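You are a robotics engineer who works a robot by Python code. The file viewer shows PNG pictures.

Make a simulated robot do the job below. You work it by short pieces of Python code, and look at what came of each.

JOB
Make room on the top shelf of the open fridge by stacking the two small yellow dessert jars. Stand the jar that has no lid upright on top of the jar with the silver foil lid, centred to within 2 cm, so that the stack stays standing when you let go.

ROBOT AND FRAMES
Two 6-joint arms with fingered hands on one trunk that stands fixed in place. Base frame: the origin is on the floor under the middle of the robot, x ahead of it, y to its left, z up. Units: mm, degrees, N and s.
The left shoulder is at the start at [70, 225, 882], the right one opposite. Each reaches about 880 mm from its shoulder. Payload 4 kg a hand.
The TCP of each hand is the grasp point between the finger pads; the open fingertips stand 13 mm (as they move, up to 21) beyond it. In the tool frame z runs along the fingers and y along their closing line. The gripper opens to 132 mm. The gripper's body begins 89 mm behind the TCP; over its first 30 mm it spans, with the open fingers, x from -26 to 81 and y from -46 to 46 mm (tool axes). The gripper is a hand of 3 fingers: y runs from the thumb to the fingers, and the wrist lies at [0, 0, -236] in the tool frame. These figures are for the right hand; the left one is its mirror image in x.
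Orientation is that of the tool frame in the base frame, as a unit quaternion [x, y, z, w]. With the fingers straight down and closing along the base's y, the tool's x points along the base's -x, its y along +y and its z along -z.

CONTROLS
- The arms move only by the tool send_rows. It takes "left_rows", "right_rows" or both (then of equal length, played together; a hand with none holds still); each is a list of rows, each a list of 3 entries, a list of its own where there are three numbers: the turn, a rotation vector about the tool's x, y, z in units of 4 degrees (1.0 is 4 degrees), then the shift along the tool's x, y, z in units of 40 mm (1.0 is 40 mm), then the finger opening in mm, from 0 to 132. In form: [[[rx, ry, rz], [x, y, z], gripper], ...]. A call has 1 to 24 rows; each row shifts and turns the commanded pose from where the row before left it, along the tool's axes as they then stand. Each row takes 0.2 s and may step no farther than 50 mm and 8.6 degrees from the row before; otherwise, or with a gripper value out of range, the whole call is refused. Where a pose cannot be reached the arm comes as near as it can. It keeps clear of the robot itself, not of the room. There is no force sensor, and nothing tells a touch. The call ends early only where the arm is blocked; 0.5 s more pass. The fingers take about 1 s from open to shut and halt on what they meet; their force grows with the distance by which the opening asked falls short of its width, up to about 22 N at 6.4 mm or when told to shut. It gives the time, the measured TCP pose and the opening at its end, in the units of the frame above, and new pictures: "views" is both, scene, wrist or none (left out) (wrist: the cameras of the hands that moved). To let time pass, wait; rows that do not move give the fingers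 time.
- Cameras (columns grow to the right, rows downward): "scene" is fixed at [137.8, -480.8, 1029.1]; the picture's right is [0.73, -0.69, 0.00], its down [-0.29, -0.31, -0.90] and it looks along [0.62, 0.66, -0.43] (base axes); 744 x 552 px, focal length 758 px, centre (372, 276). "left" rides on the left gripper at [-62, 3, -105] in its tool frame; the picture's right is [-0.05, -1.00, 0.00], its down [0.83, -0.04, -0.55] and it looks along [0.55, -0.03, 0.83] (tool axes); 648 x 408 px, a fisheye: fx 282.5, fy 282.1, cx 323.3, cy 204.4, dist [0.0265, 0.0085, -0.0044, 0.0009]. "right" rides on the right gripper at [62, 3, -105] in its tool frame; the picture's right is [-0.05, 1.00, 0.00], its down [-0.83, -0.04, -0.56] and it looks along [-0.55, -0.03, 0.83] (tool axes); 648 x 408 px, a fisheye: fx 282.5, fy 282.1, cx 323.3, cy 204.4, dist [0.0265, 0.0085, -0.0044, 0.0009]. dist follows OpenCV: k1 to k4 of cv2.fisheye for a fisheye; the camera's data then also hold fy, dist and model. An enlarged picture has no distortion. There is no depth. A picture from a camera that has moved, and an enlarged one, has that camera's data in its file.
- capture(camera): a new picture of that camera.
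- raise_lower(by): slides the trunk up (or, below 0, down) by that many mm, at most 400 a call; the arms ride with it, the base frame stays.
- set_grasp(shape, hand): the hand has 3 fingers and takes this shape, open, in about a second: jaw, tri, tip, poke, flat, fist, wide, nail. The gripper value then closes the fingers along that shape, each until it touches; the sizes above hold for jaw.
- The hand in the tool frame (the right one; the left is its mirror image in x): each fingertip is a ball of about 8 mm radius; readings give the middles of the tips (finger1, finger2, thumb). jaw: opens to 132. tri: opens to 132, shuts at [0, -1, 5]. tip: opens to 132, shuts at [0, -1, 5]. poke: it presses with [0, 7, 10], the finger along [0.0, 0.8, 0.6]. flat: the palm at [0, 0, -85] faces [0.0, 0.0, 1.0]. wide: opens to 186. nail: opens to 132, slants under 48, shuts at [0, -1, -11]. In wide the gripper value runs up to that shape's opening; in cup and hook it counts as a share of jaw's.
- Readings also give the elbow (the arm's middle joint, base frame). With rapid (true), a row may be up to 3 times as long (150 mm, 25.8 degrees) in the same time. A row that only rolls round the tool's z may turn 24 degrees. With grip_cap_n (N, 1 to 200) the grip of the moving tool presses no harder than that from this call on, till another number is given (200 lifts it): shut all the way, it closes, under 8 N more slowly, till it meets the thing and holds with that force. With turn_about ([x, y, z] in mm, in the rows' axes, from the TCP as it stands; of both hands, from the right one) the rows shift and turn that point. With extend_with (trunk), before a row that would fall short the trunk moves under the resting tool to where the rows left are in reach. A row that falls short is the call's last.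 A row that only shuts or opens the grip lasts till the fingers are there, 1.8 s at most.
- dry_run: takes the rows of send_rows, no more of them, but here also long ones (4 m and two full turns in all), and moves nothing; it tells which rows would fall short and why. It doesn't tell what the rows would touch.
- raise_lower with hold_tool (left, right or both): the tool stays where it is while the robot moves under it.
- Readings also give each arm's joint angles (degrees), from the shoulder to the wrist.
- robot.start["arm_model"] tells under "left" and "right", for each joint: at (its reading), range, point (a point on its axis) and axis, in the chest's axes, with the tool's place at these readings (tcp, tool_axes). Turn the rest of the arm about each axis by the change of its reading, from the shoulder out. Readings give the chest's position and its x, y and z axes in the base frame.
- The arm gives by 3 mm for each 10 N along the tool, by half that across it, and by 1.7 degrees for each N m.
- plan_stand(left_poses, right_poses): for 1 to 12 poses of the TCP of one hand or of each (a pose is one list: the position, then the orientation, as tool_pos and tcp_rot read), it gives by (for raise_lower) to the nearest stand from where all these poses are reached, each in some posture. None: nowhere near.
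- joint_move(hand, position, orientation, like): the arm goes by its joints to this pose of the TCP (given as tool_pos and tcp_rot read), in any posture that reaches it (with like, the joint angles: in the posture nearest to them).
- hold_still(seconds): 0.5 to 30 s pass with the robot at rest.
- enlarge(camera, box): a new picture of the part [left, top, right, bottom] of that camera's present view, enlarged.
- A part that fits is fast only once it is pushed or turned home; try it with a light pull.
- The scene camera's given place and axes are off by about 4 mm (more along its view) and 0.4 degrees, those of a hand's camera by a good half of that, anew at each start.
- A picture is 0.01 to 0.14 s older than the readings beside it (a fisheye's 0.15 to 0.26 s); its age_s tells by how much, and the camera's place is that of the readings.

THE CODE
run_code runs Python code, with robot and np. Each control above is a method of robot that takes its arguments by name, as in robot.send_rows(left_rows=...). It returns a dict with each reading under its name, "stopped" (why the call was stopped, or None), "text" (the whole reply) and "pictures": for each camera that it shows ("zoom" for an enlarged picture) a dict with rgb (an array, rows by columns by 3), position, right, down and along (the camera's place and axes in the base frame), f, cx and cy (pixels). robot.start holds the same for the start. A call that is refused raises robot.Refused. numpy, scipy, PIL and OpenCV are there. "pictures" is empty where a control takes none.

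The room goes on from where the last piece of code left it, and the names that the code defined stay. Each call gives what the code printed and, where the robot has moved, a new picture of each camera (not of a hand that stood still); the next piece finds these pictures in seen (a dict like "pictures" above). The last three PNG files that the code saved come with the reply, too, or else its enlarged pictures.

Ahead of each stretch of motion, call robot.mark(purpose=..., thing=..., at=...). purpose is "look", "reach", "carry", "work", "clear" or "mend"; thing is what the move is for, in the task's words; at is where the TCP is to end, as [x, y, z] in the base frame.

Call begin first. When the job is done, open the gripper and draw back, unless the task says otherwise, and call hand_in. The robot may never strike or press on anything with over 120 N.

Request:
begin()

```text
The code runs in /workdir/runs/start0.
t: 0.0
left_tool_pos: [474.6, 211.5, 798.0]
left_tcp_rot: [0.0, 1.0, 0.0, -0.001]
left_opening: 131.7
left_shape: jaw
left_fingertips: [[-12.2, 74.0, 5.2], [11.6, 73.9, 5.1], [0.2, -75.5, 4.2]]
left_joint angles: [167.1, -2.8, 0.0, 109.8, 3.3, -56.4, 88.9]
left_elbow: [173.5, 208.5, 1186.8]
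right_tool_pos: [451.5, -222.8, 823.8]
right_tcp_rot: [0.0, 1.0, 0.0, -0.013]
right_opening: 131.8
right_shape: jaw
right_fingertips: [[13.2, 74.4, 5.4], [-12.5, 73.6, 4.8], [0.4, -75.2, 4.3]]
right_joint angles: [171.9, -0.4, 0.0, 111.0, 0.5, -61.2, -90.2]
right_elbow: [146.8, -221.9, 1196.4]
trunk travel left (down, up): [-415.0, 425.0]
chest position: [16.9, 0.1, 881.8]
chest axes: [[0.9998, 0.0, -0.019], [0.0, 1.0, 0.0], [0.019, 0.0, 0.9998]]
at 0 s; pictures: scene, right, left
```

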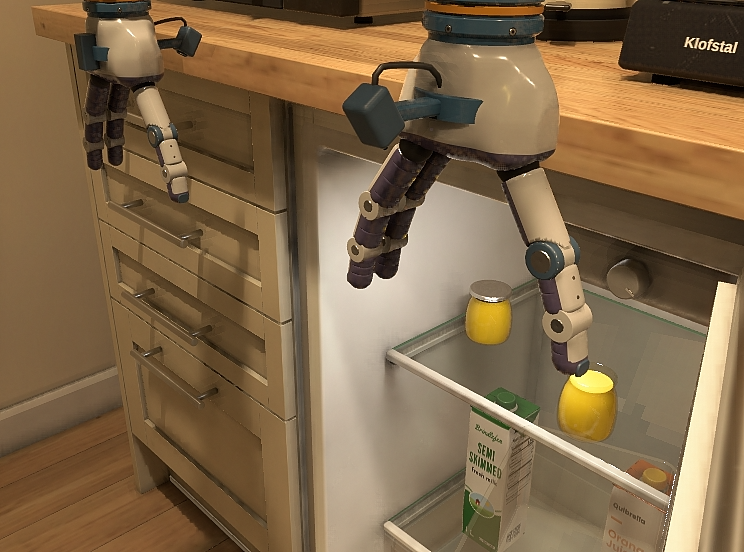

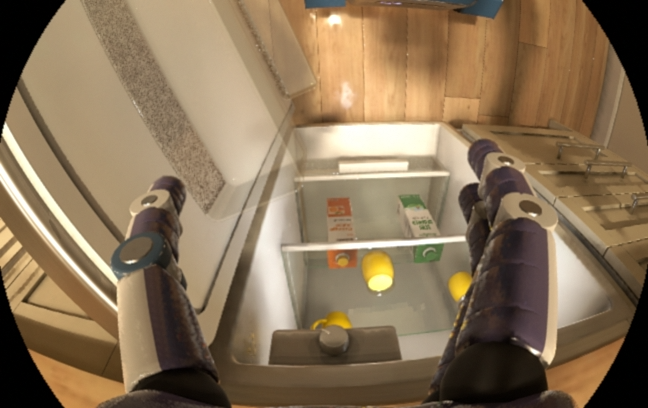

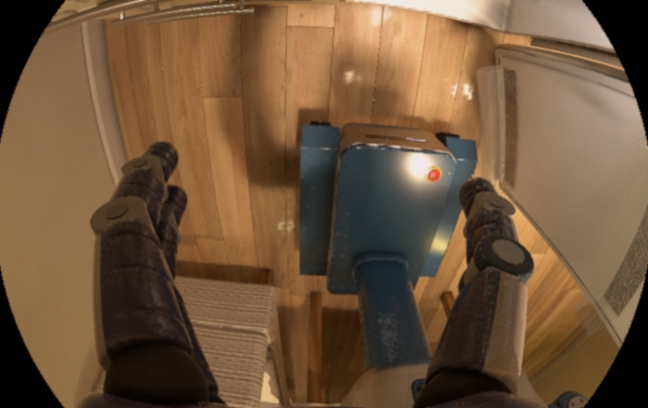

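```python
import json
S=robot.start
print(S.keys())
for k,v in S['pictures'].items():
    print(k,{a:(b if a!='rgb' else b.shape) for a,b in v.items()})
print(json.dumps(S['arm_model']))
z1=robot.enlarge(camera='scene',box=[440,260,640,460])
z2=robot.enlarge(camera='right',box=[270,200,500,370])
for z in (z1,z2):
    print(z['text'])
    print({a:(b if a!='rgb' else b.shape) for a,b in z['pictures']['zoom'].items()})
```

```text
dict_keys(['stopped', 'text', 't', 'left_tool_pos', 'left_tcp_rot', 'left_opening', 'left_shape', 'left_fingertips', 'left_joint angles', 'left_elbow', 'right_tool_pos', 'right_tcp_rot', 'right_opening', 'right_shape', 'right_fingertips', 'right_joint angles', 'right_elbow', 'trunk travel left (down, up)', 'chest position', 'chest axes', 'pictures', 'arm_model'])
scene {'position': array([ 137.8, -480.8, 1029.1]), 'right': array([ 0.7257, -0.688 ,  0.    ]), 'down': array([-0.2932, -0.3093, -0.9046]), 'along': array([ 0.6224,  0.6565, -0.4262]), 'f': 758.3, 'cx': 372.0, 'cy': 276.0, 'age_s': 0.048, 'rgb': (552, 744, 3)}
right {'position': array([ 392.8, -221.5,  929.6]), 'right': array([ 0.0515,  0.9986, -0.0031]), 'down': array([ 0.8427, -0.0419,  0.5367]), 'along': array([ 0.5358, -0.0303, -0.8438]), 'f': 282.5, 'cx': 323.3, 'cy': 204.4, 'fy': 282.1, 'dist': array([ 0.0265,  0.0085, -0.0044,  0.0009]), 'model': 'fisheye', 'age_s': 0.205, 'rgb': (408, 648, 3)}
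left {'position': array([537.2, 216.1, 902.4]), 'right': array([ 0.0517, -0.9986,  0.0012]), 'down': array([-0.8305, -0.0423,  0.5554]), 'along': array([-0.5547, -0.0298, -0.8316]), 'f': 282.5, 'cx': 323.3, 'cy': 204.4, 'fy': 282.1, 'dist': array([ 0.0265,  0.0085, -0.0044,  0.0009]), 'model': 'fisheye', 'age_s': 0.16, 'rgb': (408, 648, 3)}
{"left": {"at": [167.14, -2.8, 0.0, 109.78, 3.26, -56.36, 88.9], "range": [[-66.0, 170.0], [-23.0, 147.0], [0.0, 0.0], [2.0, 144.0], [-164.0, 164.0], [-115.0, 115.0], [-172.0, 172.0]], "point": [[53.2, 155.0, 1.4], [53.2, 225.0, 1.4], [72.9, 220.3, 96.0], [148.3, 209.2, 310.7], [250.6, 209.5, 283.1], [434.5, 213.1, 170.2], [436.5, 213.1, 115.3]], "axis": [[0.0, -1.0, 0.0], [-0.979, 0.0, 0.204], [0.0, 0.0, 0.0], [0.01, 0.9988, 0.0478], [-0.8522, -0.0165, 0.5229], [0.0198, -0.9998, 0.0007], [-0.0369, 0.0, 0.9993]], "slides": [false, false, false, false, false, false, false], "tcp": [443.2, 213.1, -65.9], "tool_axes": [[-0.9993, -0.0006, -0.0369], [-0.0006, 1.0, 0.0], [0.0369, 0.0, -0.9993]]}, "right": {"at": [171.93, -0.45, 0.0, 111.03, 0.51, -61.19, -90.18], "range": [[-66.0, 170.0], [-23.0, 147.0], [0.0, 0.0], [2.0, 144.0], [-164.0, 164.0], [-115.0, 115.0], [-172.0, 172.0]], "point": [[53.2, -155.0, 1.4], [53.2, -225.0, 1.4], [65.0, -224.2, 97.5], [122.2, -222.5, 317.9], [226.0, -222.5, 296.7], [416.5, -223.2, 195.3], [417.3, -223.2, 140.3]], "axis": [[0.0, -1.0, 0.0], [0.9926, 0.0, -0.1216], [0.0, 0.0, 0.0], [-0.001, 1.0, -0.0078], [0.8829, -0.0028, -0.4696], [-0.0032, -1.0, 0.0], [0.014, 0.0, -0.9999]], "slides": [false, false, false, false, false, false, false], "tcp": [419.9, -223.2, -41.0], "tool_axes": [[-0.9999, 0.0001, -0.014], [0.0001, 1.0, 0.0], [0.014, 0.0, -0.9999]]}}
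2.76 times; it has an f, cx and cy of its own
{'position': array([ 137.8, -480.8, 1029.1]), 'right': array([ 0.7257, -0.688 ,  0.    ]), 'down': array([-0.2932, -0.3093, -0.9046]), 'along': array([ 0.6224,  0.6565, -0.4262]), 'f': 2092.9, 'cx': -91.7, 'cy': 44.2, 'age_s': 0.048, 'rgb': (552, 744, 3)}
2.23 times; it has an f, cx and cy of its own
{'position': array([ 392.8, -221.5,  929.6]), 'right': array([ 0.0515,  0.9986, -0.0031]), 'down': array([ 0.8427, -0.0419,  0.5367]), 'along': array([ 0.5358, -0.0303, -0.8438]), 'f': 631.2, 'cx': 134.9, 'cy': 88.7, 'age_s': 0.205, 'rgb': (648, 648, 3)}
at 0 s; pictures: 002_zoom.png, 003_zoom.png
```

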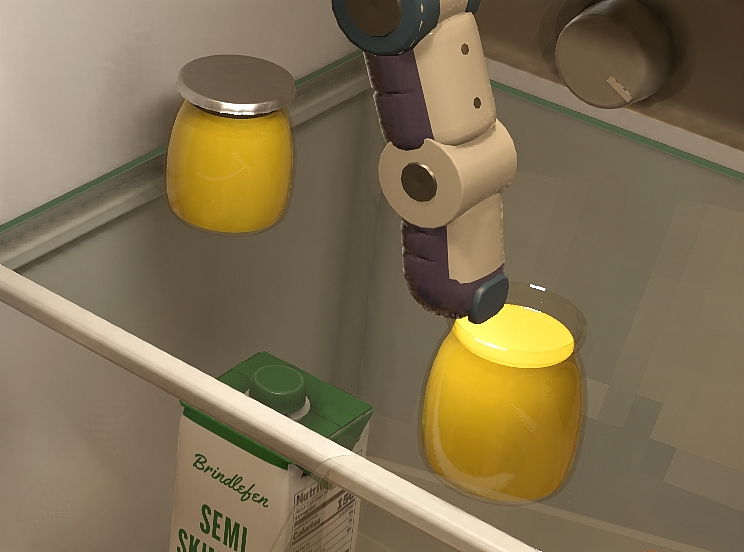

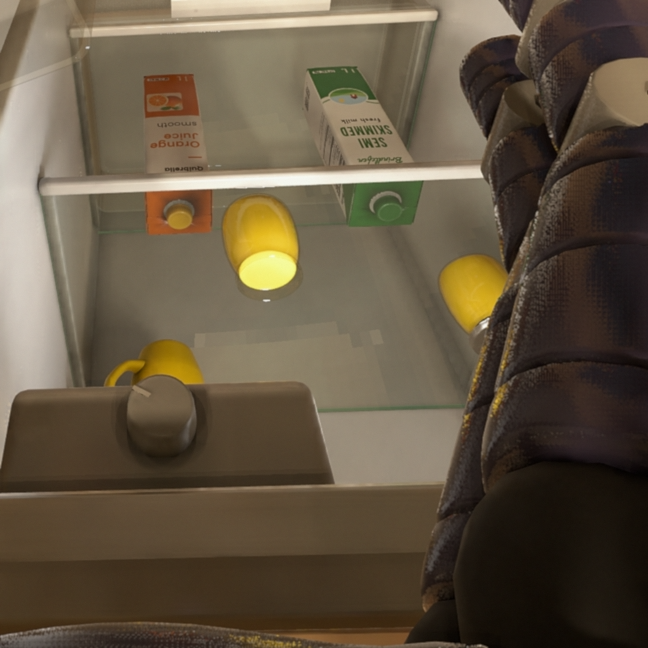

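```python
import cv2
from PIL import Image
from scipy.spatial.transform import Rotation as Rot
def ray(p,u,v):
    if p.get('model')=='fisheye':
        K=np.array([[p['f'],0,p['cx']],[0,p['fy'],p['cy']],[0,0,1.]])
        xy=cv2.fisheye.undistortPoints(np.array([[[u,v]]],float),K,np.array(p['dist']))[0,0]
    else:
        xy=((u-p['cx'])/p['f'],(v-p['cy'])/p['f'])
    d=np.array(p['along'])+xy[0]*np.array(p['right'])+xy[1]*np.array(p['down'])
    return np.array(p['position'],float),d/np.linalg.norm(d)
def tri(*rs):
    A=np.zeros((3,3));b=np.zeros(3)
    for o,d in rs:
        M=np.eye(3)-np.outer(d,d);A+=M;b+=M@o
    x=np.linalg.solve(A,b)
    return x.round(1),[round(float(np.linalg.norm(np.cross(x-o,d))),1) for o,d in rs]
def proj(p,X):
    X=np.atleast_2d(np.array(X,float))-p['position']
    c=np.stack([X@p['right'],X@p['down'],X@p['along']],1)
    if p.get('model')=='fisheye':
        r=np.hypot(c[:,0],c[:,1]);th=np.arctan2(r,c[:,2]);k=p['dist']
        td=th*(1+k[0]*th**2+k[1]*th**4+k[2]*th**6+k[3]*th**8)
        return np.stack([p['cx']+p['f']*td*c[:,0]/r,p['cy']+p['fy']*td*c[:,1]/r],1)
    return np.stack([p['cx']+p['f']*c[:,0]/c[:,2],p['cy']+p['f']*c[:,1]/c[:,2]],1)
def onplane(r,ax,val):
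    o,d=r;return (o+d*(val-o[ax])/d[ax]).round(1)
ZS=z1['pictures']['zoom'];ZR=z2['pictures']['zoom']
print('fill',tri(ray(ZS,514,335),ray(ZR,268,270)))
print('milk cap',tri(ray(ZS,278,379),ray(ZR,388,210)))
print('knob',tri(ray(ZS,606,58),ray(ZR,161,404)))
za=robot.enlarge(camera='scene',box=[450,270,530,355])['pictures']['zoom']
zb=robot.enlarge(camera='scene',box=[540,350,640,450])['pictures']['zoom']
zc=robot.enlarge(camera='right',box=[345,230,485,320])['pictures']['zoom']
for z in (za,zb,zc): print({a:(b if a!='rgb' else b.shape) for a,b in z.items()})
```

```text
fill (array([ 806.3, -132.3,  565.3]), [2.0, 2.0])
milk cap (array([859.8,  15.5, 445.2]), [1.8, 1.8])
knob (array([ 659.2, -224.1,  768.7]), [0.8, 0.8])
{'position': array([ 137.8, -480.8, 1029.1]), 'right': array([ 0.7257, -0.688 ,  0.    ]), 'down': array([-0.2932, -0.3093, -0.9046]), 'along': array([ 0.6224,  0.6565, -0.4262]), 'f': 4924.5, 'cx': -394.3, 'cy': 39.0, 'age_s': 0.048, 'rgb': (552, 744, 3)}
{'position': array([ 137.8, -480.8, 1029.1]), 'right': array([ 0.7257, -0.688 ,  0.    ]), 'down': array([-0.2932, -0.3093, -0.9046]), 'along': array([ 0.6224,  0.6565, -0.4262]), 'f': 4185.8, 'cx': -831.4, 'cy': -408.5, 'age_s': 0.048, 'rgb': (552, 744, 3)}
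{'position': array([ 392.8, -221.5,  929.6]), 'right': array([ 0.0515,  0.9986, -0.0031]), 'down': array([ 0.8427, -0.0419,  0.5367]), 'along': array([ 0.5358, -0.0303, -0.8438]), 'f': 1081.6, 'cx': -83.7, 'cy': 12.7, 'age_s': 0.205, 'rgb': (648, 648, 3)}
at 0 s; pictures: 004_zoom.png, 005_zoom.png, 006_zoom.png
```

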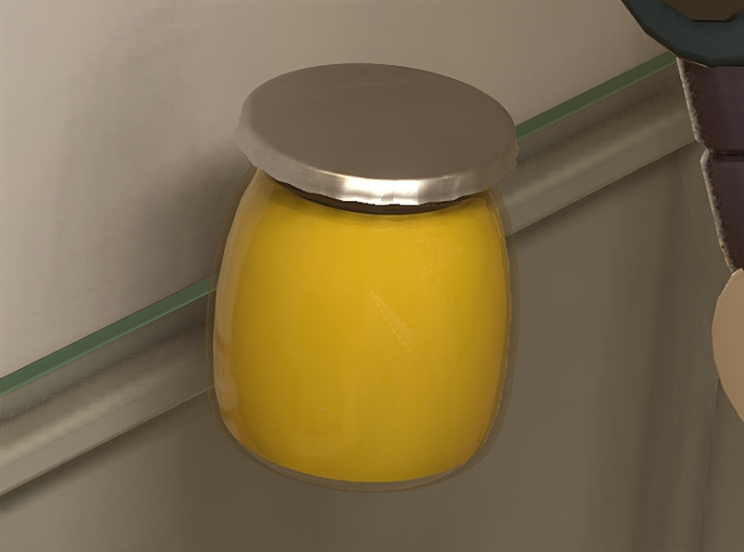

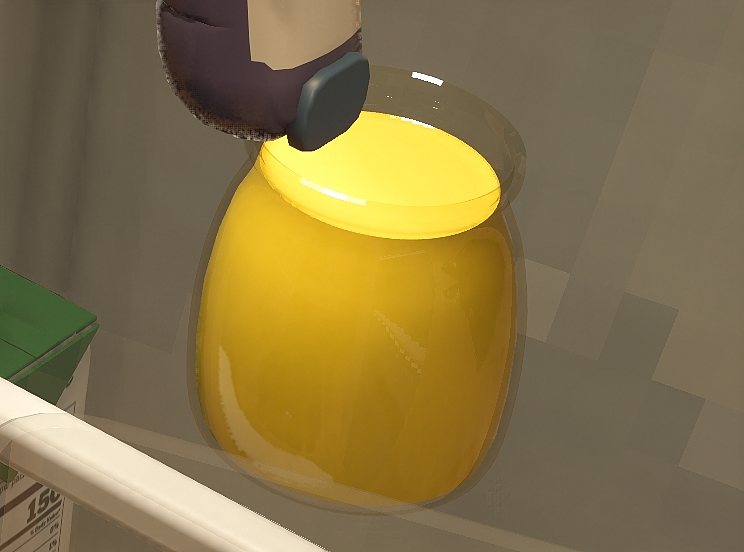

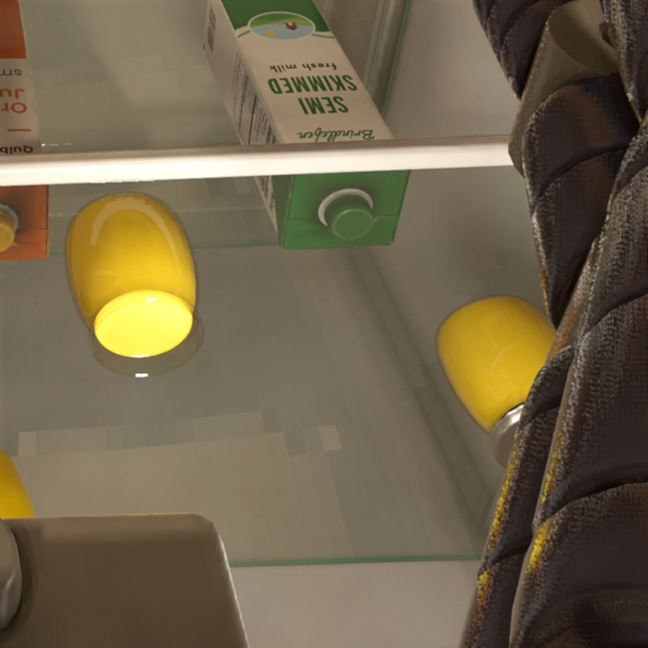

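```python
print('fill',tri(ray(zb,380,175),ray(zc,143,324)))
print('rim',tri(ray(zb,392,137),ray(zc,146,337)))
print('open body',tri(ray(zb,357,350),ray(zc,131,262)))
print('lid body',tri(ray(za,363,335),ray(zc,498,358)))
PS=S['pictures']['scene'];PR=S['pictures']['right']
# line through planes: helper: intersect two planes from image lines
def pl(p,a,b):
    o,d1=ray(p,*a);_,d2=ray(p,*b);n=np.cross(d1,d2);n/=np.linalg.norm(n);return o,n
def hit(r,P):
    o,d=r;return (o+d*((P[0]-o)@P[1])/(d@P[1])).round(1)
P=pl(ZR,(60,186),(470,170))
for uv in [(392,354),(500,414),(660,499)]:
    print('shelf front',hit(ray(PS,*uv),P))
Image.fromarray(PS['rgb']).resize((1488,1104),Image.LANCZOS).save('s.png')
Image.fromarray(PR['rgb']).resize((1620,1020),Image.LANCZOS).save('r.png')
```

```text
fill (array([ 805.6, -133. ,  565.7]), [2.4, 2.4])
rim (array([ 807. , -133.1,  573.6]), [1.5, 1.5])
open body (array([ 811.4, -130.7,  519.1]), [2.4, 2.4])
lid body (array([881.1,  69.5, 532.3]), [1.8, 1.8])
shelf front [774.  150.4 488.7]
shelf front [786.3 -26.9 475.1]
shelf front [ 784.5 -238.4  477.6]
at 0 s; pictures: s.png, r.png
```

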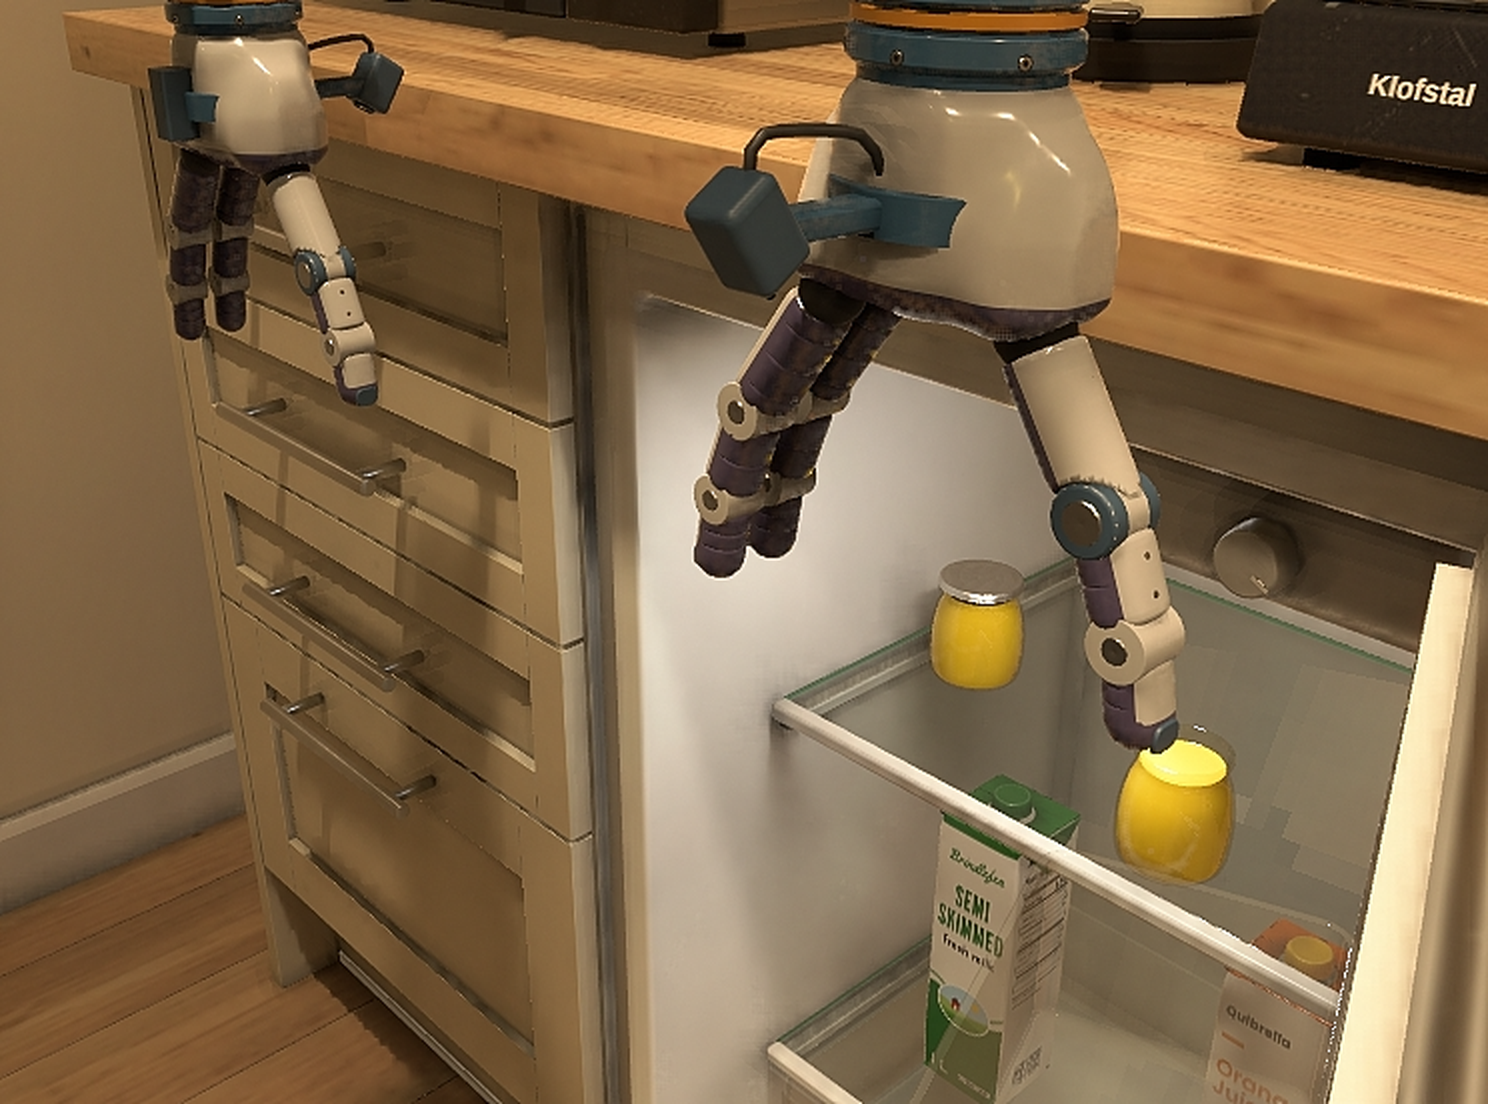

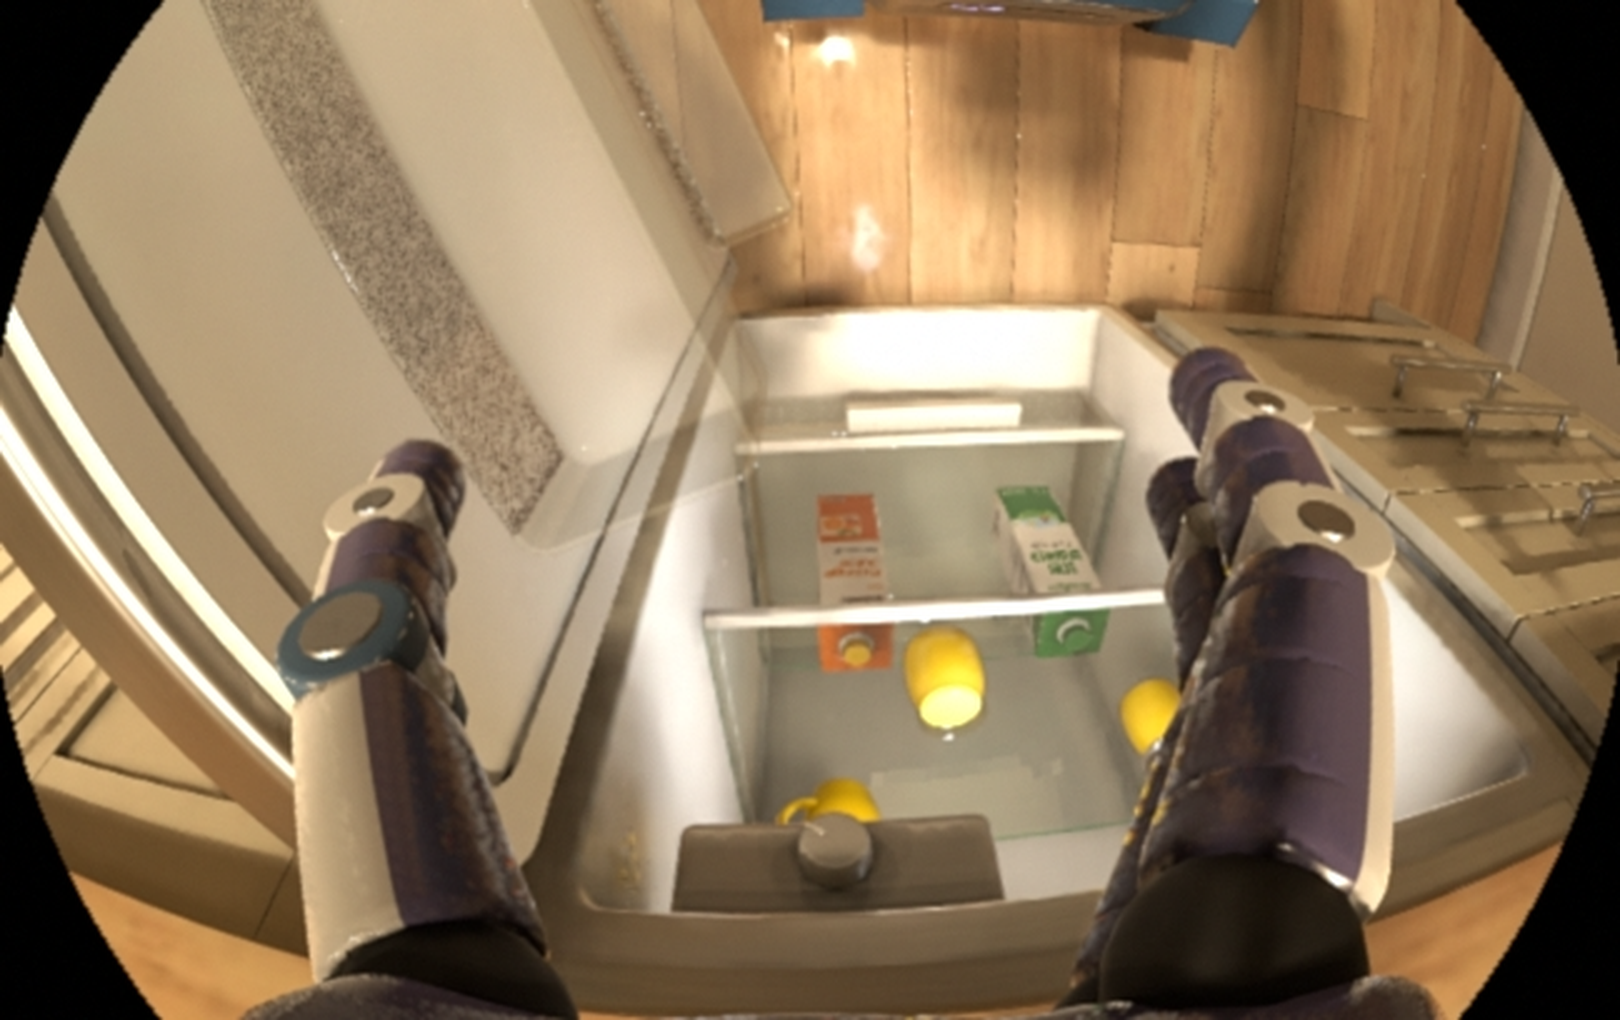

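```python
def sr(u,v): return ray(PS,(u+.5)/2-.5,(v+.5)/2-.5)
def rr(u,v): return ray(PR,(u+.5)/2.5-.5,(v+.5)/2.5-.5)
print('top-left opening corner',tri(sr(637,293),rr(1530,768)))
print('lower shelf left end',tri(sr(772,1050),rr(1123,435)))
print('OJ cap',tri(sr(1310,948),rr(857,654)))
def pl2(a,b):
    n=np.cross(a[1],b[1]);return a[0],n/np.linalg.norm(n)
P=pl2(rr(710,622),rr(1160,597))
for uv in [(778,710),(900,776),(1100,880),(1335,1003)]:
    print('shelf front',hit(sr(*uv),P))
P=pl2(rr(620,911),rr(1050,893))
for uv in [(650,295),(1000,404),(1470,548)]:
    print('opening top',hit(sr(*uv),P))
P=pl2(rr(690,826),rr(980,817))
for uv in [(1180,568),(1410,650)]:
    print('thermo box bottom front',hit(sr(*uv),P))
ze=robot.enlarge(camera='scene',box=[560,180,744,400])['pictures']['zoom']
zf=robot.enlarge(camera='scene',box=[370,260,570,410])['pictures']['zoom']
zg=robot.enlarge(camera='right',box=[210,230,430,400])['pictures']['zoom']
```

```text
top-left opening corner (array([653.8, 149. , 803.4]), [0.2, 0.2])
lower shelf left end (array([767.2, 147.3, 189.1]), [3.5, 3.5])
OJ cap (array([ 856.3, -201.1,  448.8]), [2.0, 2.0])
shelf front [796.1 178.8 465.9]
shelf front [798.6  65.5 463.4]
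shelf front [792.2 -96.3 471.3]
shelf front [ 788.  -244.9  476.7]
opening top [597.9  71.  829. ]
opening top [677.  -82.8 793.7]
opening top [ 745.  -275.4  764.1]
thermo box bottom front [ 730.8 -154.3  717.2]
thermo box bottom front [ 723.  -268.3  721.7]
at 0 s; pictures: 007_zoom.png, 008_zoom.png, 009_zoom.png
```

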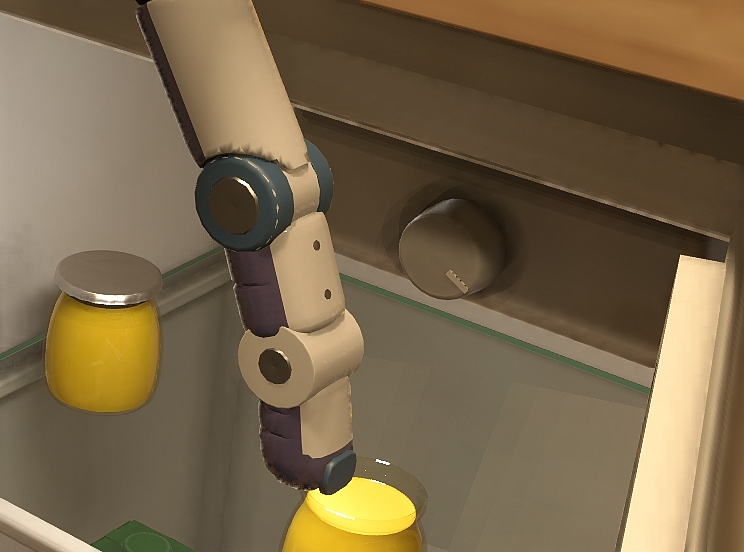

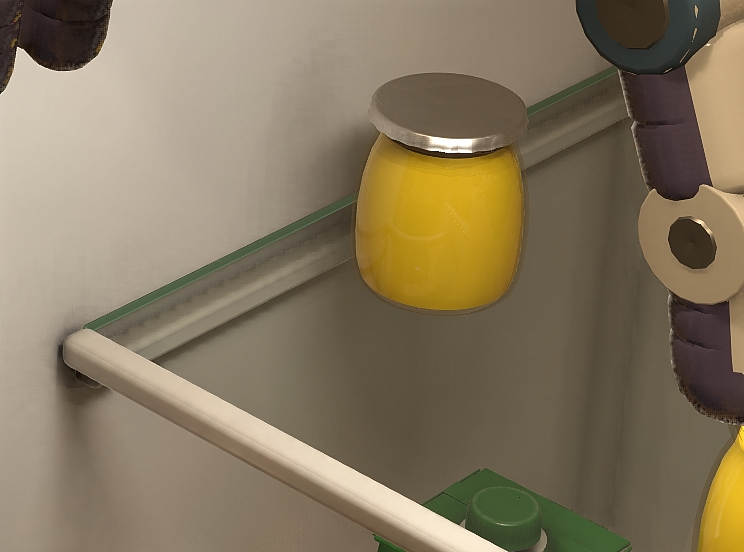

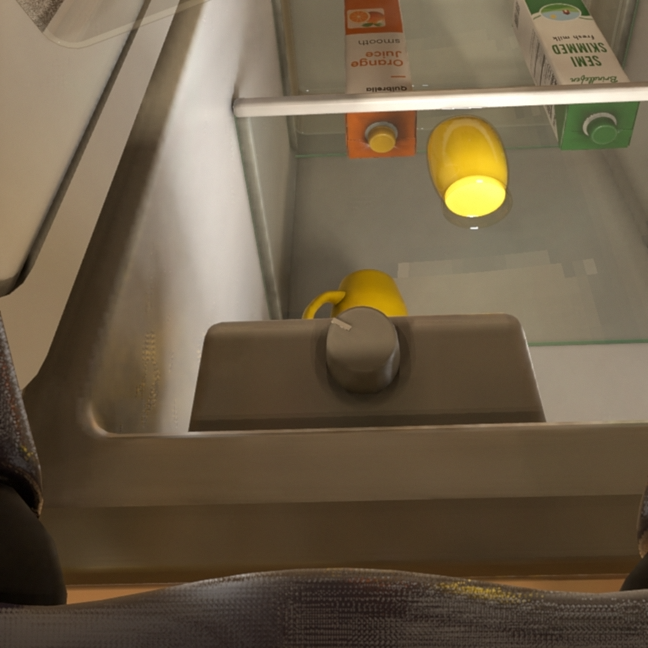

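```python
print('handles',tri(sr(403,808),rr(1395,362)),tri(sr(392,688),rr(1465,408)),tri(sr(372,490),rr(1580,492)))
print('shelf left end',onplane(ray(zf,68,345),1,147), onplane(ray(zf,88,326),1,147),onplane(ray(zf,355,196),1,147),onplane(ray(zf,615,68),1,147))
for uv in [(72,70),(400,160),(680,228),(1485,440)]:
    print('counter lower edge',[onplane(sr(*uv),0,x) for x in (600,620,640)])
for uv in [(66,12),(400,88),(700,155),(1485,312)]:
    print('counter upper edge',[onplane(sr(*uv),0,x) for x in (600,620,640)])
zh=robot.enlarge(camera='left',box=[440,0,648,330])['pictures']['zoom']
zi=robot.enlarge(camera='right',box=[60,0,340,280])['pictures']['zoom']
```

```text
handles (array([583.5, 343.3, 399.7]), [1.4, 1.4]) (array([588.1, 350.9, 495.3]), [0.8, 0.8]) (array([580.9, 332.7, 650.8]), [0.8, 0.8])
shelf left end [761.7 147.  495.7] [772.  147.  499.6] [924.4 147.  498.2] [1102.3  147.   497.4]
counter lower edge [array([600. , 763. , 866.7]), array([620. , 816.8, 859.7]), array([640. , 870.7, 852.6])]
counter lower edge [array([600. , 292.8, 862.7]), array([620. , 326.3, 855.5]), array([640. , 359.7, 848.3])]
counter lower edge [array([600. ,  50.4, 864.8]), array([620. ,  73.4, 857.6]), array([640. ,  96.4, 850.5])]
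counter lower edge [array([ 600. , -321.8,  862.9]), array([ 620. , -314.9,  855.7]), array([ 640. , -308. ,  848.5])]
counter upper edge [array([600. , 753.9, 909.8]), array([620. , 807.4, 904.6]), array([640. , 860.8, 899.5])]
counter upper edge [array([600. , 285.5, 903.2]), array([620. , 318.7, 897.7]), array([640. , 351.8, 892.3])]
counter upper edge [array([600. ,  35.8, 900.2]), array([620. ,  58.2, 894.6]), array([640. ,  80.5, 889. ])]
counter upper edge [array([ 600. , -313.8,  901.4]), array([ 620. , -306.6,  895.9]), array([ 640. , -299.4,  890.3])]
at 0 s; pictures: 010_zoom.png, 011_zoom.png
```

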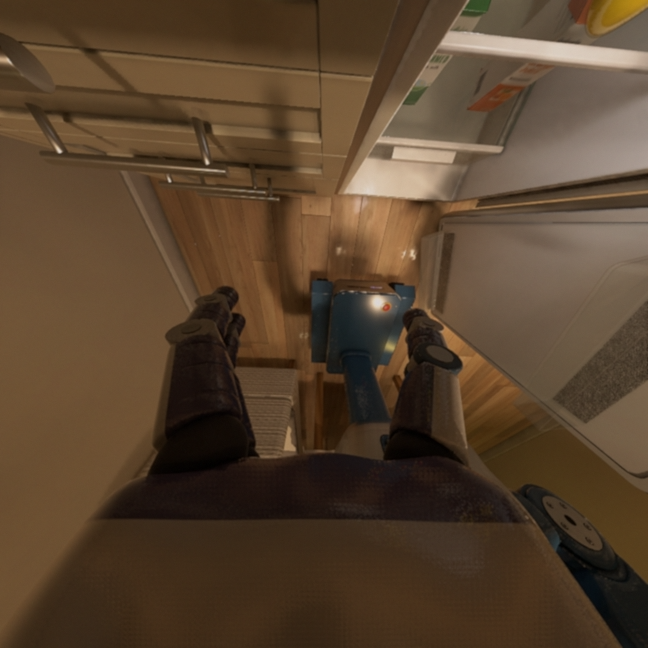

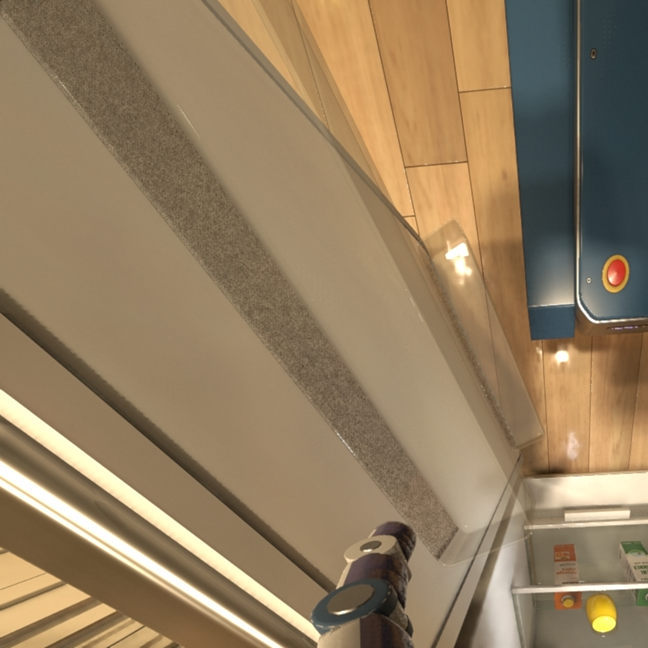

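```python
for n,z in (('zh',zh),('zi',zi)): print(n,z['f'],z['cx'],z['cy'])
print('lower rack hinge end',tri(ray(zi,542,437),ray(zh,423,237)))
print('lower rack far end',tri(ray(zi,455,222),ray(zh,421,310)))
print('door bottom hinge',tri(ray(zi,520,452),ray(zh,441,222)))
for nm,uv in dict(base_a=(515,530),base_b=(562,455),base_c=(205,0),base_d=(315,0),wall_a=(745,480),wall_b=(550,0),wall_c=(700,300),wall_d=(540,548)).items():
    print(nm,[onplane(rr(*uv),2,z) for z in (500,550,600,650)])
for uv in [(555,400),(590,430),(648,300),(607,268),(530,380)]:
    print(uv,[onplane(ray(zh,*uv),2,z) for z in (500,550,600,650)])
def Rtool(yaw,pitch):
    # fingers along yaw, pitched down; closing line level
    return Rot.from_euler('z',yaw,degrees=True)*Rot.from_euler('y',90+pitch,degrees=True)
def pose(p,yaw,pitch): return list(map(float,p))+list(map(float,Rtool(yaw,pitch).as_quat()))
print(Rtool(0,90).as_quat(),Rtool(-15,20).as_matrix().round(2))
for yp in [(-15,20),(-20,15),(-10,15)]:
    r=robot.plan_stand(left_poses=[pose((807,-133,532),*yp)]);print(yp,r['text'])
for yp in [(0,20),(-5,15),(0,15)]:
    r=robot.plan_stand(left_poses=[pose((881,70,615),*yp)]);print(yp,r['text'])
```

```text
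zh 151.1 323.8 323.8
zi 256.6 550.0 550.0
lower rack hinge end (array([ 512.7, -252.5,   92.2]), [6.8, 6.8])
lower rack far end (array([  92.6, -421.6,   60.6]), [17.8, 17.8])
door bottom hinge (array([ 568. , -331.6,   51.2]), [1.0, 1.0])
base_a [array([ 671.1, -465.8,  500. ]), array([ 638.7, -437.3,  550. ]), array([ 606.3, -408.9,  600. ]), array([ 573.9, -380.5,  650. ])]
base_b [array([ 608.9, -410.5,  500. ]), array([ 583.7, -388.5,  550. ]), array([ 558.6, -366.5,  600. ]), array([ 533.4, -344.5,  650. ])]
base_c [array([ 231.1, -627.4,  500. ]), array([ 249.9, -580.1,  550. ]), array([ 268.7, -532.9,  600. ]), array([ 287.6, -485.6,  650. ])]
base_d [array([ 265.6, -529.8,  500. ]), array([ 280.4, -493.9,  550. ]), array([ 295.2, -458. ,  600. ]), array([ 310. , -422.2,  650. ])]
wall_a [array([ 636.9, -280.5,  500. ]), array([ 608.5, -273.6,  550. ]), array([ 580.1, -266.8,  600. ]), array([ 551.7, -259.9,  650. ])]
wall_b [array([ 309.4, -367.6,  500. ]), array([ 319.1, -350.6,  550. ]), array([ 328.8, -333.6,  600. ]), array([ 338.5, -316.6,  650. ])]
wall_c [array([ 505.6, -296.8,  500. ]), array([ 492.5, -288. ,  550. ]), array([ 479.4, -279.2,  600. ]), array([ 466.2, -270.5,  650. ])]
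wall_d [array([ 688.8, -449.1,  500. ]), array([ 654.4, -422.6,  550. ]), array([ 619.9, -396.1,  600. ]), array([ 585.4, -369.6,  650. ])]
(555, 400) [array([-117.6, -939.9,  500. ]), array([ -36.2, -796.3,  550. ]), array([  45.1, -652.6,  600. ]), array([ 126.5, -509. ,  650. ])]
(590, 430) [array([ -422.5, -1450.6,   500. ]), array([ -303.3, -1243.5,   550. ]), array([ -184. , -1036.4,   600. ]), array([ -64.8, -829.3,  650. ])]
(648, 300) [array([ 399.8, -734.8,  500. ]), array([ 416.9, -616.6,  550. ]), array([ 433.9, -498.5,  600. ]), array([ 451. , -380.3,  650. ])]
(607, 268) [array([ 478.4, -517.5,  500. ]), array([ 485.7, -426.3,  550. ]), array([ 493. , -335.2,  600. ]), array([ 500.3, -244. ,  650. ])]
(530, 380) [array([  25.3, -693. ,  500. ]), array([  88.9, -580. ,  550. ]), array([ 152.5, -467. ,  600. ]), array([ 216.1, -354.1,  650. ])]
[0.000000e+00 1.000000e+00 0.000000e+00 6.123234e-17] [[-0.33  0.26  0.91]
 [ 0.09  0.97 -0.24]
 [-0.94 -0.   -0.34]]
(-15, 20) by: None
(-20, 15) by: None
(-10, 15) by: None
(0, 20) by: -200.0
(-5, 15) by: -200.0
(0, 15) by: -200.0
at 0 s; pictures: scene
```

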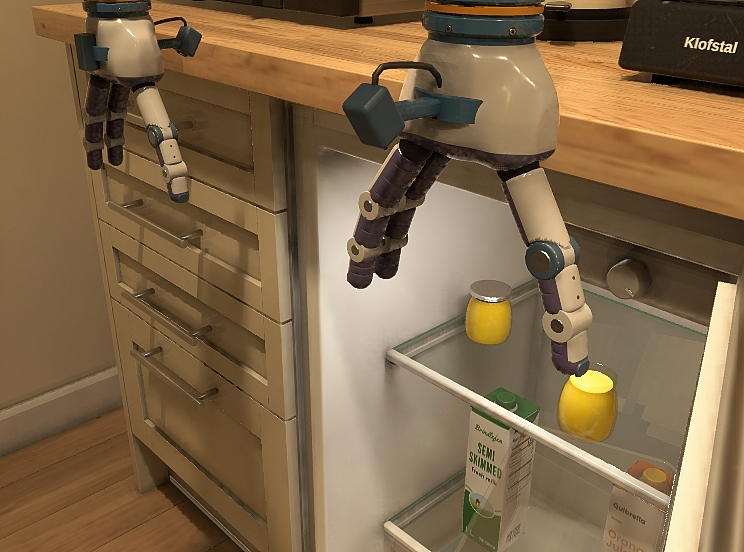

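```python
from scipy.optimize import least_squares
AM=S['arm_model']
CH=np.array(S['chest position']);CA=np.array(S['chest axes']).T
print(CA)
def fk(hand,q,dz=0,ch=None,ca=None):
    m=AM[hand];R=np.eye(3);t=np.zeros(3);pts=[]
    for i in range(7):
        a=np.array(m['axis'][i]);p=np.array(m['point'][i])
        pts.append(R@p+t)
        if np.linalg.norm(a)<.5: continue
        Ri=Rot.from_rotvec(a/np.linalg.norm(a)*np.radians(q[i]-m['at'][i])).as_matrix()
        t=R@(p-Ri@p)+t;R=R@Ri
    c=(CH if ch is None else ch)+[0,0,dz];A=CA if ca is None else ca
    return c+A@(R@np.array(m['tcp'])+t),A@R@np.array(m['tool_axes']).T,[c+A@p for p in pts]
for h in ('left','right'):
    p,R,pts=fk(h,AM[h]['at']);print(p.round(1),R.round(3),pts[3].round(1))
idx=[0,1,3,4,5,6]
def ik(hand,p,R,dz,q0):
    rg=np.array(AM[hand]['range'])[idx]
    def full(x):
        q=np.zeros(7);q[idx]=x;return q
    def f(x):
        P,Q,_=fk(hand,full(x),dz)
        return np.r_[P-p,200*Rot.from_matrix(Q@R.T).as_rotvec()]
    x0=np.clip(np.array(q0,float)[idx],rg[:,0]+.01,rg[:,1]-.01)
    s=least_squares(f,x0,bounds=(rg[:,0],rg[:,1]))
    return full(s.x),np.linalg.norm(s.fun)
G=np.array([807,-133,532.]);Pp=np.array([881,70,612.])
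for yaw in (-25,-30,-35,-40,-45):
  for pit in (15,25):
    for dz in (-150,-250):
        q,e=ik('left',G,Rtool(yaw,pit).as_matrix(),dz,[100,-15,0,45,0,-20,90]);print('L',yaw,pit,dz,q.round(0),round(e,1))
    print(robot.plan_stand(left_poses=[pose(G,yaw,pit)])['text'])
for yaw in (10,20,30):
  for pit in (0,10,20):
    print('R',yaw,pit,robot.plan_stand(right_poses=[pose(G,yaw,pit)])['text'],robot.plan_stand(right_poses=[pose(Pp,yaw,pit)])['text'])
    for dz in (-200,-280):
        q,e=ik('right',Pp,Rtool(yaw,pit).as_matrix(),dz,[100,-15,0,45,0,-20,-90]);print('   R',yaw,pit,dz,q.round(0),round(e,1))
```

```text
[[ 0.9998  0.      0.019 ]
 [ 0.      1.      0.    ]
 [-0.019   0.      0.9998]]
[458.8 213.2 807.5] [[-1.    -0.001  0.018]
 [-0.001  1.     0.   ]
 [-0.018  0.    -1.   ]] [ 171.1  209.3 1189.6]
[ 435.9 -223.1  832.8] [[-1.     0.    -0.005]
 [ 0.     1.     0.   ]
 [ 0.005 -0.    -1.   ]] [ 145.1 -222.4 1197.3]
L -25 15 -150 [ 98. -23.   0.  43. 156. -23. -65.] 30.0
L -25 15 -250 [113. -23.   0.  50. 137. -20. -41.] 38.0
by: None
L -25 25 -150 [100. -23.   0.  38. 109. -11. -16.] 30.5
L -25 25 -250 [113. -23.   0.  41.  73. -15.  24.] 34.8
by: None
L -30 15 -150 [ 99. -23.   0.  44. 151. -25. -61.] 17.5
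L -30 15 -250 [113. -23.   0.  51. 134. -23. -40.] 25.3
by: None
L -30 25 -150 [101. -23.   0.  40. 111. -13. -20.] 18.7
L -30 25 -250 [113. -23.   0.  43.  81. -17.  13.] 23.1
by: None
L -35 15 -150 [100. -23.   0.  45. 146. -26. -58.] 4.9
L -35 15 -250 [113. -23.   0.  51. 131. -25. -39.] 12.5
by: None
L -35 25 -150 [102. -23.   0.  41. 110. -16. -22.] 6.8
L -35 25 -250 [114. -23.   0.  45.  86. -19.   6.] 11.2
by: None
L -40 15 -150 [ 99. -22.   0.  44. 136. -27. -51.] 0.0
L -40 15 -250 [114. -23.   0.  52. 128. -26. -37.] 0.0
by: None
L -40 25 -150 [101. -22.   0.  40. 103. -19. -18.] 0.0
L -40 25 -250 [114. -23.   0.  45.  89. -21.   2.] 0.0
by: None
L -45 15 -150 [ 97. -19.   0.  39. 121. -30. -40.] 0.0
L -45 15 -250 [111. -21.   0.  48. 117. -30. -29.] 0.0
by: None
L -45 25 -150 [ 98. -20.   0.  35.  91. -24. -10.] 0.0
L -45 25 -250 [111. -21.   0.  41.  83. -27.   4.] 0.0
by: None
R 10 0 by: -300.0 by: None
   R 10 0 -200 [  96.  -23.    0.   24.   32.   22. -118.] 9.0
   R 10 0 -280 [ 107.  -23.    0.   29.   38.   16. -121.] 11.7
R 10 10 by: -300.0 by: None
   R 10 10 -200 [ 100.  -23.    0.   24.   72.   11. -155.] 9.2
   R 10 10 -280 [ 110.  -23.    0.   29.   92.    8. -172.] 10.0
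R 10 20 by: -200.0 by: None
   R 10 20 -200 [ 95. -23.   0.   7. -32. -21. -54.] 4.0
   R 10 20 -280 [104. -23.   0.  10. -23. -25. -60.] 7.7
R 20 0 by: -300.0 by: None
   R 20 0 -200 [101. -21.   0.  33.   1.  23. -87.] 0.0
   R 20 0 -280 [110. -21.   0.  36.  -0.  17. -82.] 0.0
R 20 10 by: -300.0 by: None
   R 20 10 -200 [105. -21.   0.  33.  -4.   9. -81.] 0.0
   R 20 10 -280 [ 111.  -21.    0.   30.   89.   -2. -172.] 1.9
R 20 20 by: -200.0 by: None
   R 20 20 -200 [101. -20.   0.  20.   7. -11. -94.] 0.0
   R 20 20 -280 [104. -20.   0.  11.   6. -22. -91.] 3.8
R 30 0 by: -300.0 by: None
   R 30 0 -200 [  87.  -16.    0.    2.   81.  -13. -172.] 23.9
   R 30 0 -280 [  93.  -16.    0.    2.   83.  -15. -172.] 10.3
R 30 10 by: -300.0 by: None
   R 30 10 -200 [  93.  -16.    0.   11.   81.  -14. -172.] 6.8
   R 30 10 -280 [ 108.  -17.    0.   25.   85.  -15. -172.] 0.9
R 30 20 by: -200.0 by: None
   R 30 20 -200 [  96.  -17.    0.   11.   41.  -20. -132.] 2.4
   R 30 20 -280 [ 104.  -17.    0.   11.   35.  -25. -123.] 7.6
at 0 s; pictures: scene
```

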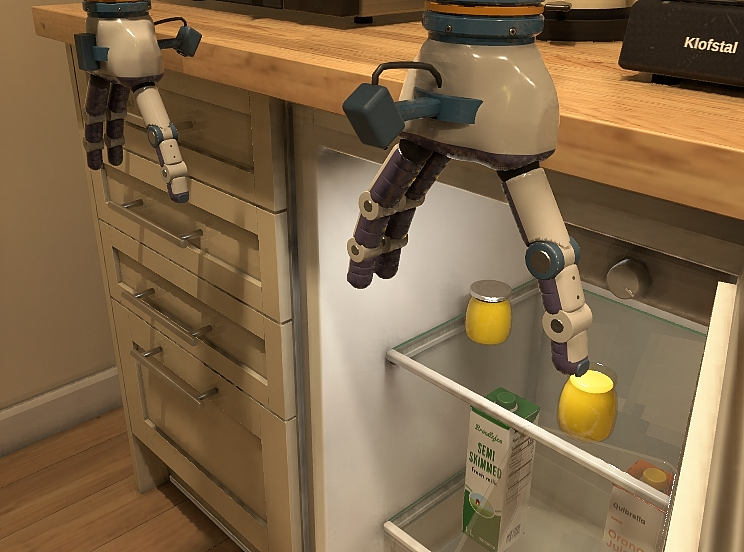

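```python
for h in ('left','right'):
    R=Rot.from_quat(S[h+'_tcp_rot']);tp=np.array(S[h+'_tool_pos'])+R.apply(S[h+'_fingertips'])
    print(h,tp.round(1),(proj(PS,tp)*2).round(0))
def ps(hand,p,yaw,pit,roll=0):
    R=Rtool(yaw,pit)*Rot.from_euler('z',roll,degrees=True)
    return robot.plan_stand(**{hand+'_poses':[list(map(float,p))+list(map(float,R.as_quat()))]})['by']
for pit in (0,15,30):
    print('L grasp pit',pit,[(y,ps('left',G,y,pit)) for y in (-40,-45,-50,-55,-60,-70)])
for pit in (0,10,20):
    print('R place pit',pit,[(y,ps('right',Pp,y,pit),ps('right',Pp,y,pit,180)) for y in (20,25,30,35,40)])
```

```text
left [[486.8 285.5 792.8]
 [463.  285.4 792.9]
 [474.4 136.  793.8]] [[238. 320.]
 [196. 329.]
 [362. 389.]]
right [[ 438.2 -148.4  818.7]
 [ 463.9 -149.2  818.7]
 [ 451.  -298.   819.5]] [[ 711.  550.]
 [ 769.  529.]
 [1125.  707.]]
L grasp pit 0 [(-40, None), (-45, -300.0), (-50, None), (-55, None), (-60, None), (-70, None)]
L grasp pit 15 [(-40, None), (-45, None), (-50, None), (-55, None), (-60, None), (-70, None)]
L grasp pit 30 [(-40, None), (-45, None), (-50, None), (-55, None), (-60, None), (-70, None)]
R place pit 0 [(20, None, None), (25, None, None), (30, None, None), (35, None, None), (40, None, None)]
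R place pit 10 [(20, None, None), (25, None, None), (30, None, None), (35, None, None), (40, None, None)]
R place pit 20 [(20, None, None), (25, None, None), (30, None, None), (35, None, None), (40, None, None)]
at 0 s; pictures: scene
```

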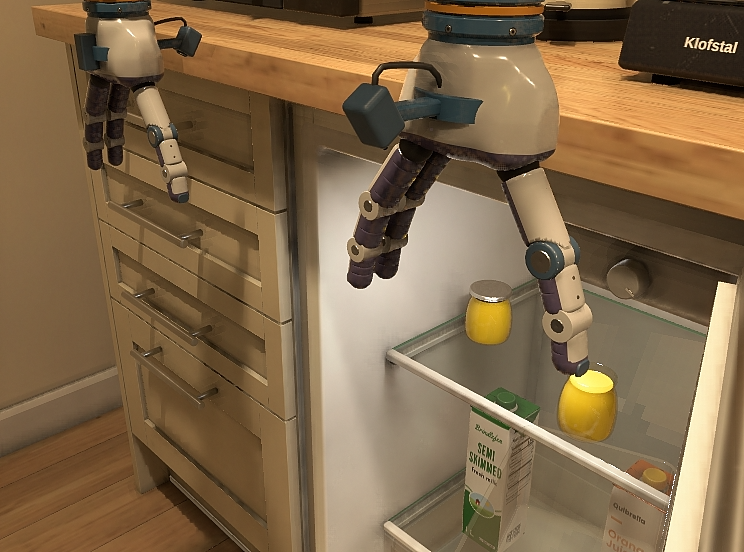

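```python
from scipy.spatial.transform import Slerp
def rows_from(p0,R0,poses,grips):
    rows=[];p=np.array(p0,float);R=R0
    for (p1,R1),g in zip(poses,grips):
        rv=np.degrees((R.inv()*R1).as_rotvec())/4
        sh=R.inv().apply(np.array(p1,float)-p)/40
        rows.append([list(map(float,rv)),list(map(float,sh)),float(g)]);p=np.array(p1,float);R=R1
    return rows
ST=S
def cur(h): return np.array(ST[h+'_tool_pos'],float),Rot.from_quat(ST[h+'_tcp_rot'])
for yp in [(-40,15),(-45,10),(-45,20)]:
    r=robot.dry_run(left_rows=rows_from(*cur('left'),[(G,Rtool(*yp))],[100]));print('L',yp,r['text'],'\n')
for yp in [(22,0),(22,10),(25,15)]:
    r=robot.dry_run(right_rows=rows_from(*cur('right'),[(Pp,Rtool(*yp))],[100]));print('R',yp,r['text'],'\n')
```

```text
L (-40, 15) left hand would fall short: row 1 (row 1: the arm would meet the robot's body; short by 392.0 mm and 60.0 degrees; the last pose is in reach with the trunk moved by -100.0 mm; with extend_with the robot looks for a place from which the rows are in reach)
left fingertips at the last pose, as now bent (base frame): [[860.0, -80.0, 543.0], [855.0, -76.0, 520.0], [761.0, -191.0, 532.0]] 

L (-45, 10) left hand would fall short: row 1 (row 1: the arm would meet the robot's body; short by 378.0 mm and 62.0 degrees; the last pose is in reach with the trunk moved by -100.0 mm; with extend_with the robot looks for a place from which the rows are in reach)
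left fingertips at the last pose, as now bent (base frame): [[863.0, -84.0, 544.0], [860.0, -81.0, 520.0], [756.0, -187.0, 532.0]] 

L (-45, 20) left hand would fall short: row 1 (row 1: the arm would meet the robot's body; short by 381.0 mm and 57.0 degrees; the last pose is in reach with the trunk moved by -100.0 mm; with extend_with the robot looks for a place from which the rows are in reach)
left fingertips at the last pose, as now bent (base frame): [[865.0, -85.0, 542.0], [859.0, -79.0, 520.0], [756.0, -187.0, 531.0]] 

R (22, 0) right hand would fall short: row 1 (row 1: the arm would meet the robot's body; short by 369.0 mm and 62.0 degrees; the last pose is in reach with the trunk moved by -150.0 mm; with extend_with the robot looks for a place from which the rows are in reach)
right fingertips at the last pose, as now bent (base frame): [[858.0, 140.0, 601.0], [858.0, 140.0, 625.0], [913.0, 2.0, 613.0]] 

R (22, 10) right hand would fall short: row 1 (row 1: the arm would meet the robot's body; short by 363.0 mm and 54.0 degrees; the last pose is in reach with the trunk moved by -100.0 mm; with extend_with the robot looks for a place from which the rows are in reach)
right fingertips at the last pose, as now bent (base frame): [[856.0, 139.0, 601.0], [859.0, 141.0, 624.0], [912.0, 2.0, 613.0]] 

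R (25, 15) right hand would fall short: row 1 (row 1: the arm would meet the robot's body; short by 350.0 mm and 50.0 degrees; the last pose is in reach with the trunk moved by -150.0 mm; with extend_with the robot looks for a place from which the rows are in reach)
right fingertips at the last pose, as now bent (base frame): [[851.0, 137.0, 600.0], [857.0, 140.0, 624.0], [916.0, 3.0, 612.0]]
at 0 s; pictures: scene
```

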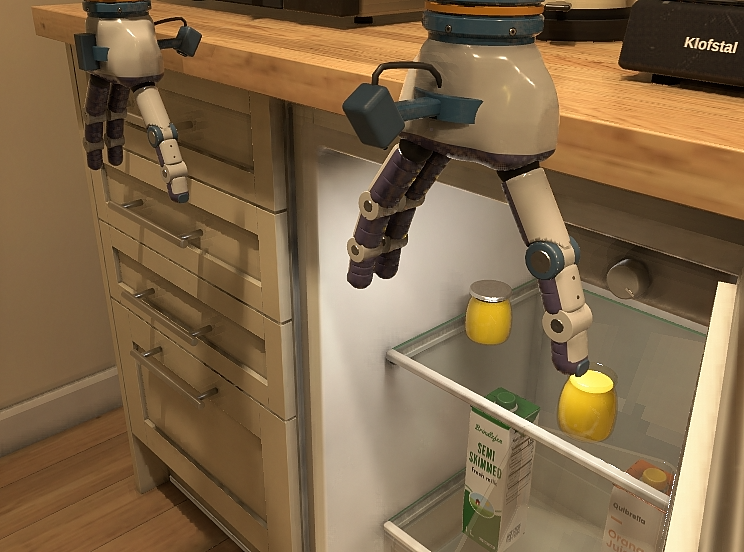

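```python
from scipy.interpolate import PchipInterpolator
def ymask(p):
    hsv=cv2.cvtColor(np.ascontiguousarray(p['rgb']),cv2.COLOR_RGB2HSV)
    m=((hsv[...,0]>=15)&(hsv[...,0]<=35)&(hsv[...,1]>135)&(hsv[...,2]>95)).astype(np.uint8)
    m=cv2.morphologyEx(m,cv2.MORPH_CLOSE,np.ones((7,7),np.uint8))
    return cv2.morphologyEx(m,cv2.MORPH_OPEN,np.ones((5,5),np.uint8))
def contour(p,seed,step=8):
    m=ymask(p);cs,_=cv2.findContours(m,cv2.RETR_EXTERNAL,cv2.CHAIN_APPROX_NONE)
    c=[c for c in cs if cv2.pointPolygonTest(c,seed,False)>=0][0]
    return c[::step,0,:].astype(float)
cs=[(zb,contour(zb,(360,350))),(za,contour(za,(360,350))),(zc,contour(zc,(130,260),5)),(zc,contour(zc,(495,350),5))]
ims=[]
for p,c in cs:
    im=np.ascontiguousarray(p['rgb']).copy()
    for u,v in c: cv2.circle(im,(int(u),int(v)),2,(0,0,255),-1)
    ims.append(cv2.resize(im,(int(im.shape[1]*552/im.shape[0]),552)))
Image.fromarray(np.vstack([np.hstack([ims[0],ims[2]]),np.hstack([ims[1],ims[3]])])).save('c.png')
```

```text
at 0 s; pictures: c.png
```

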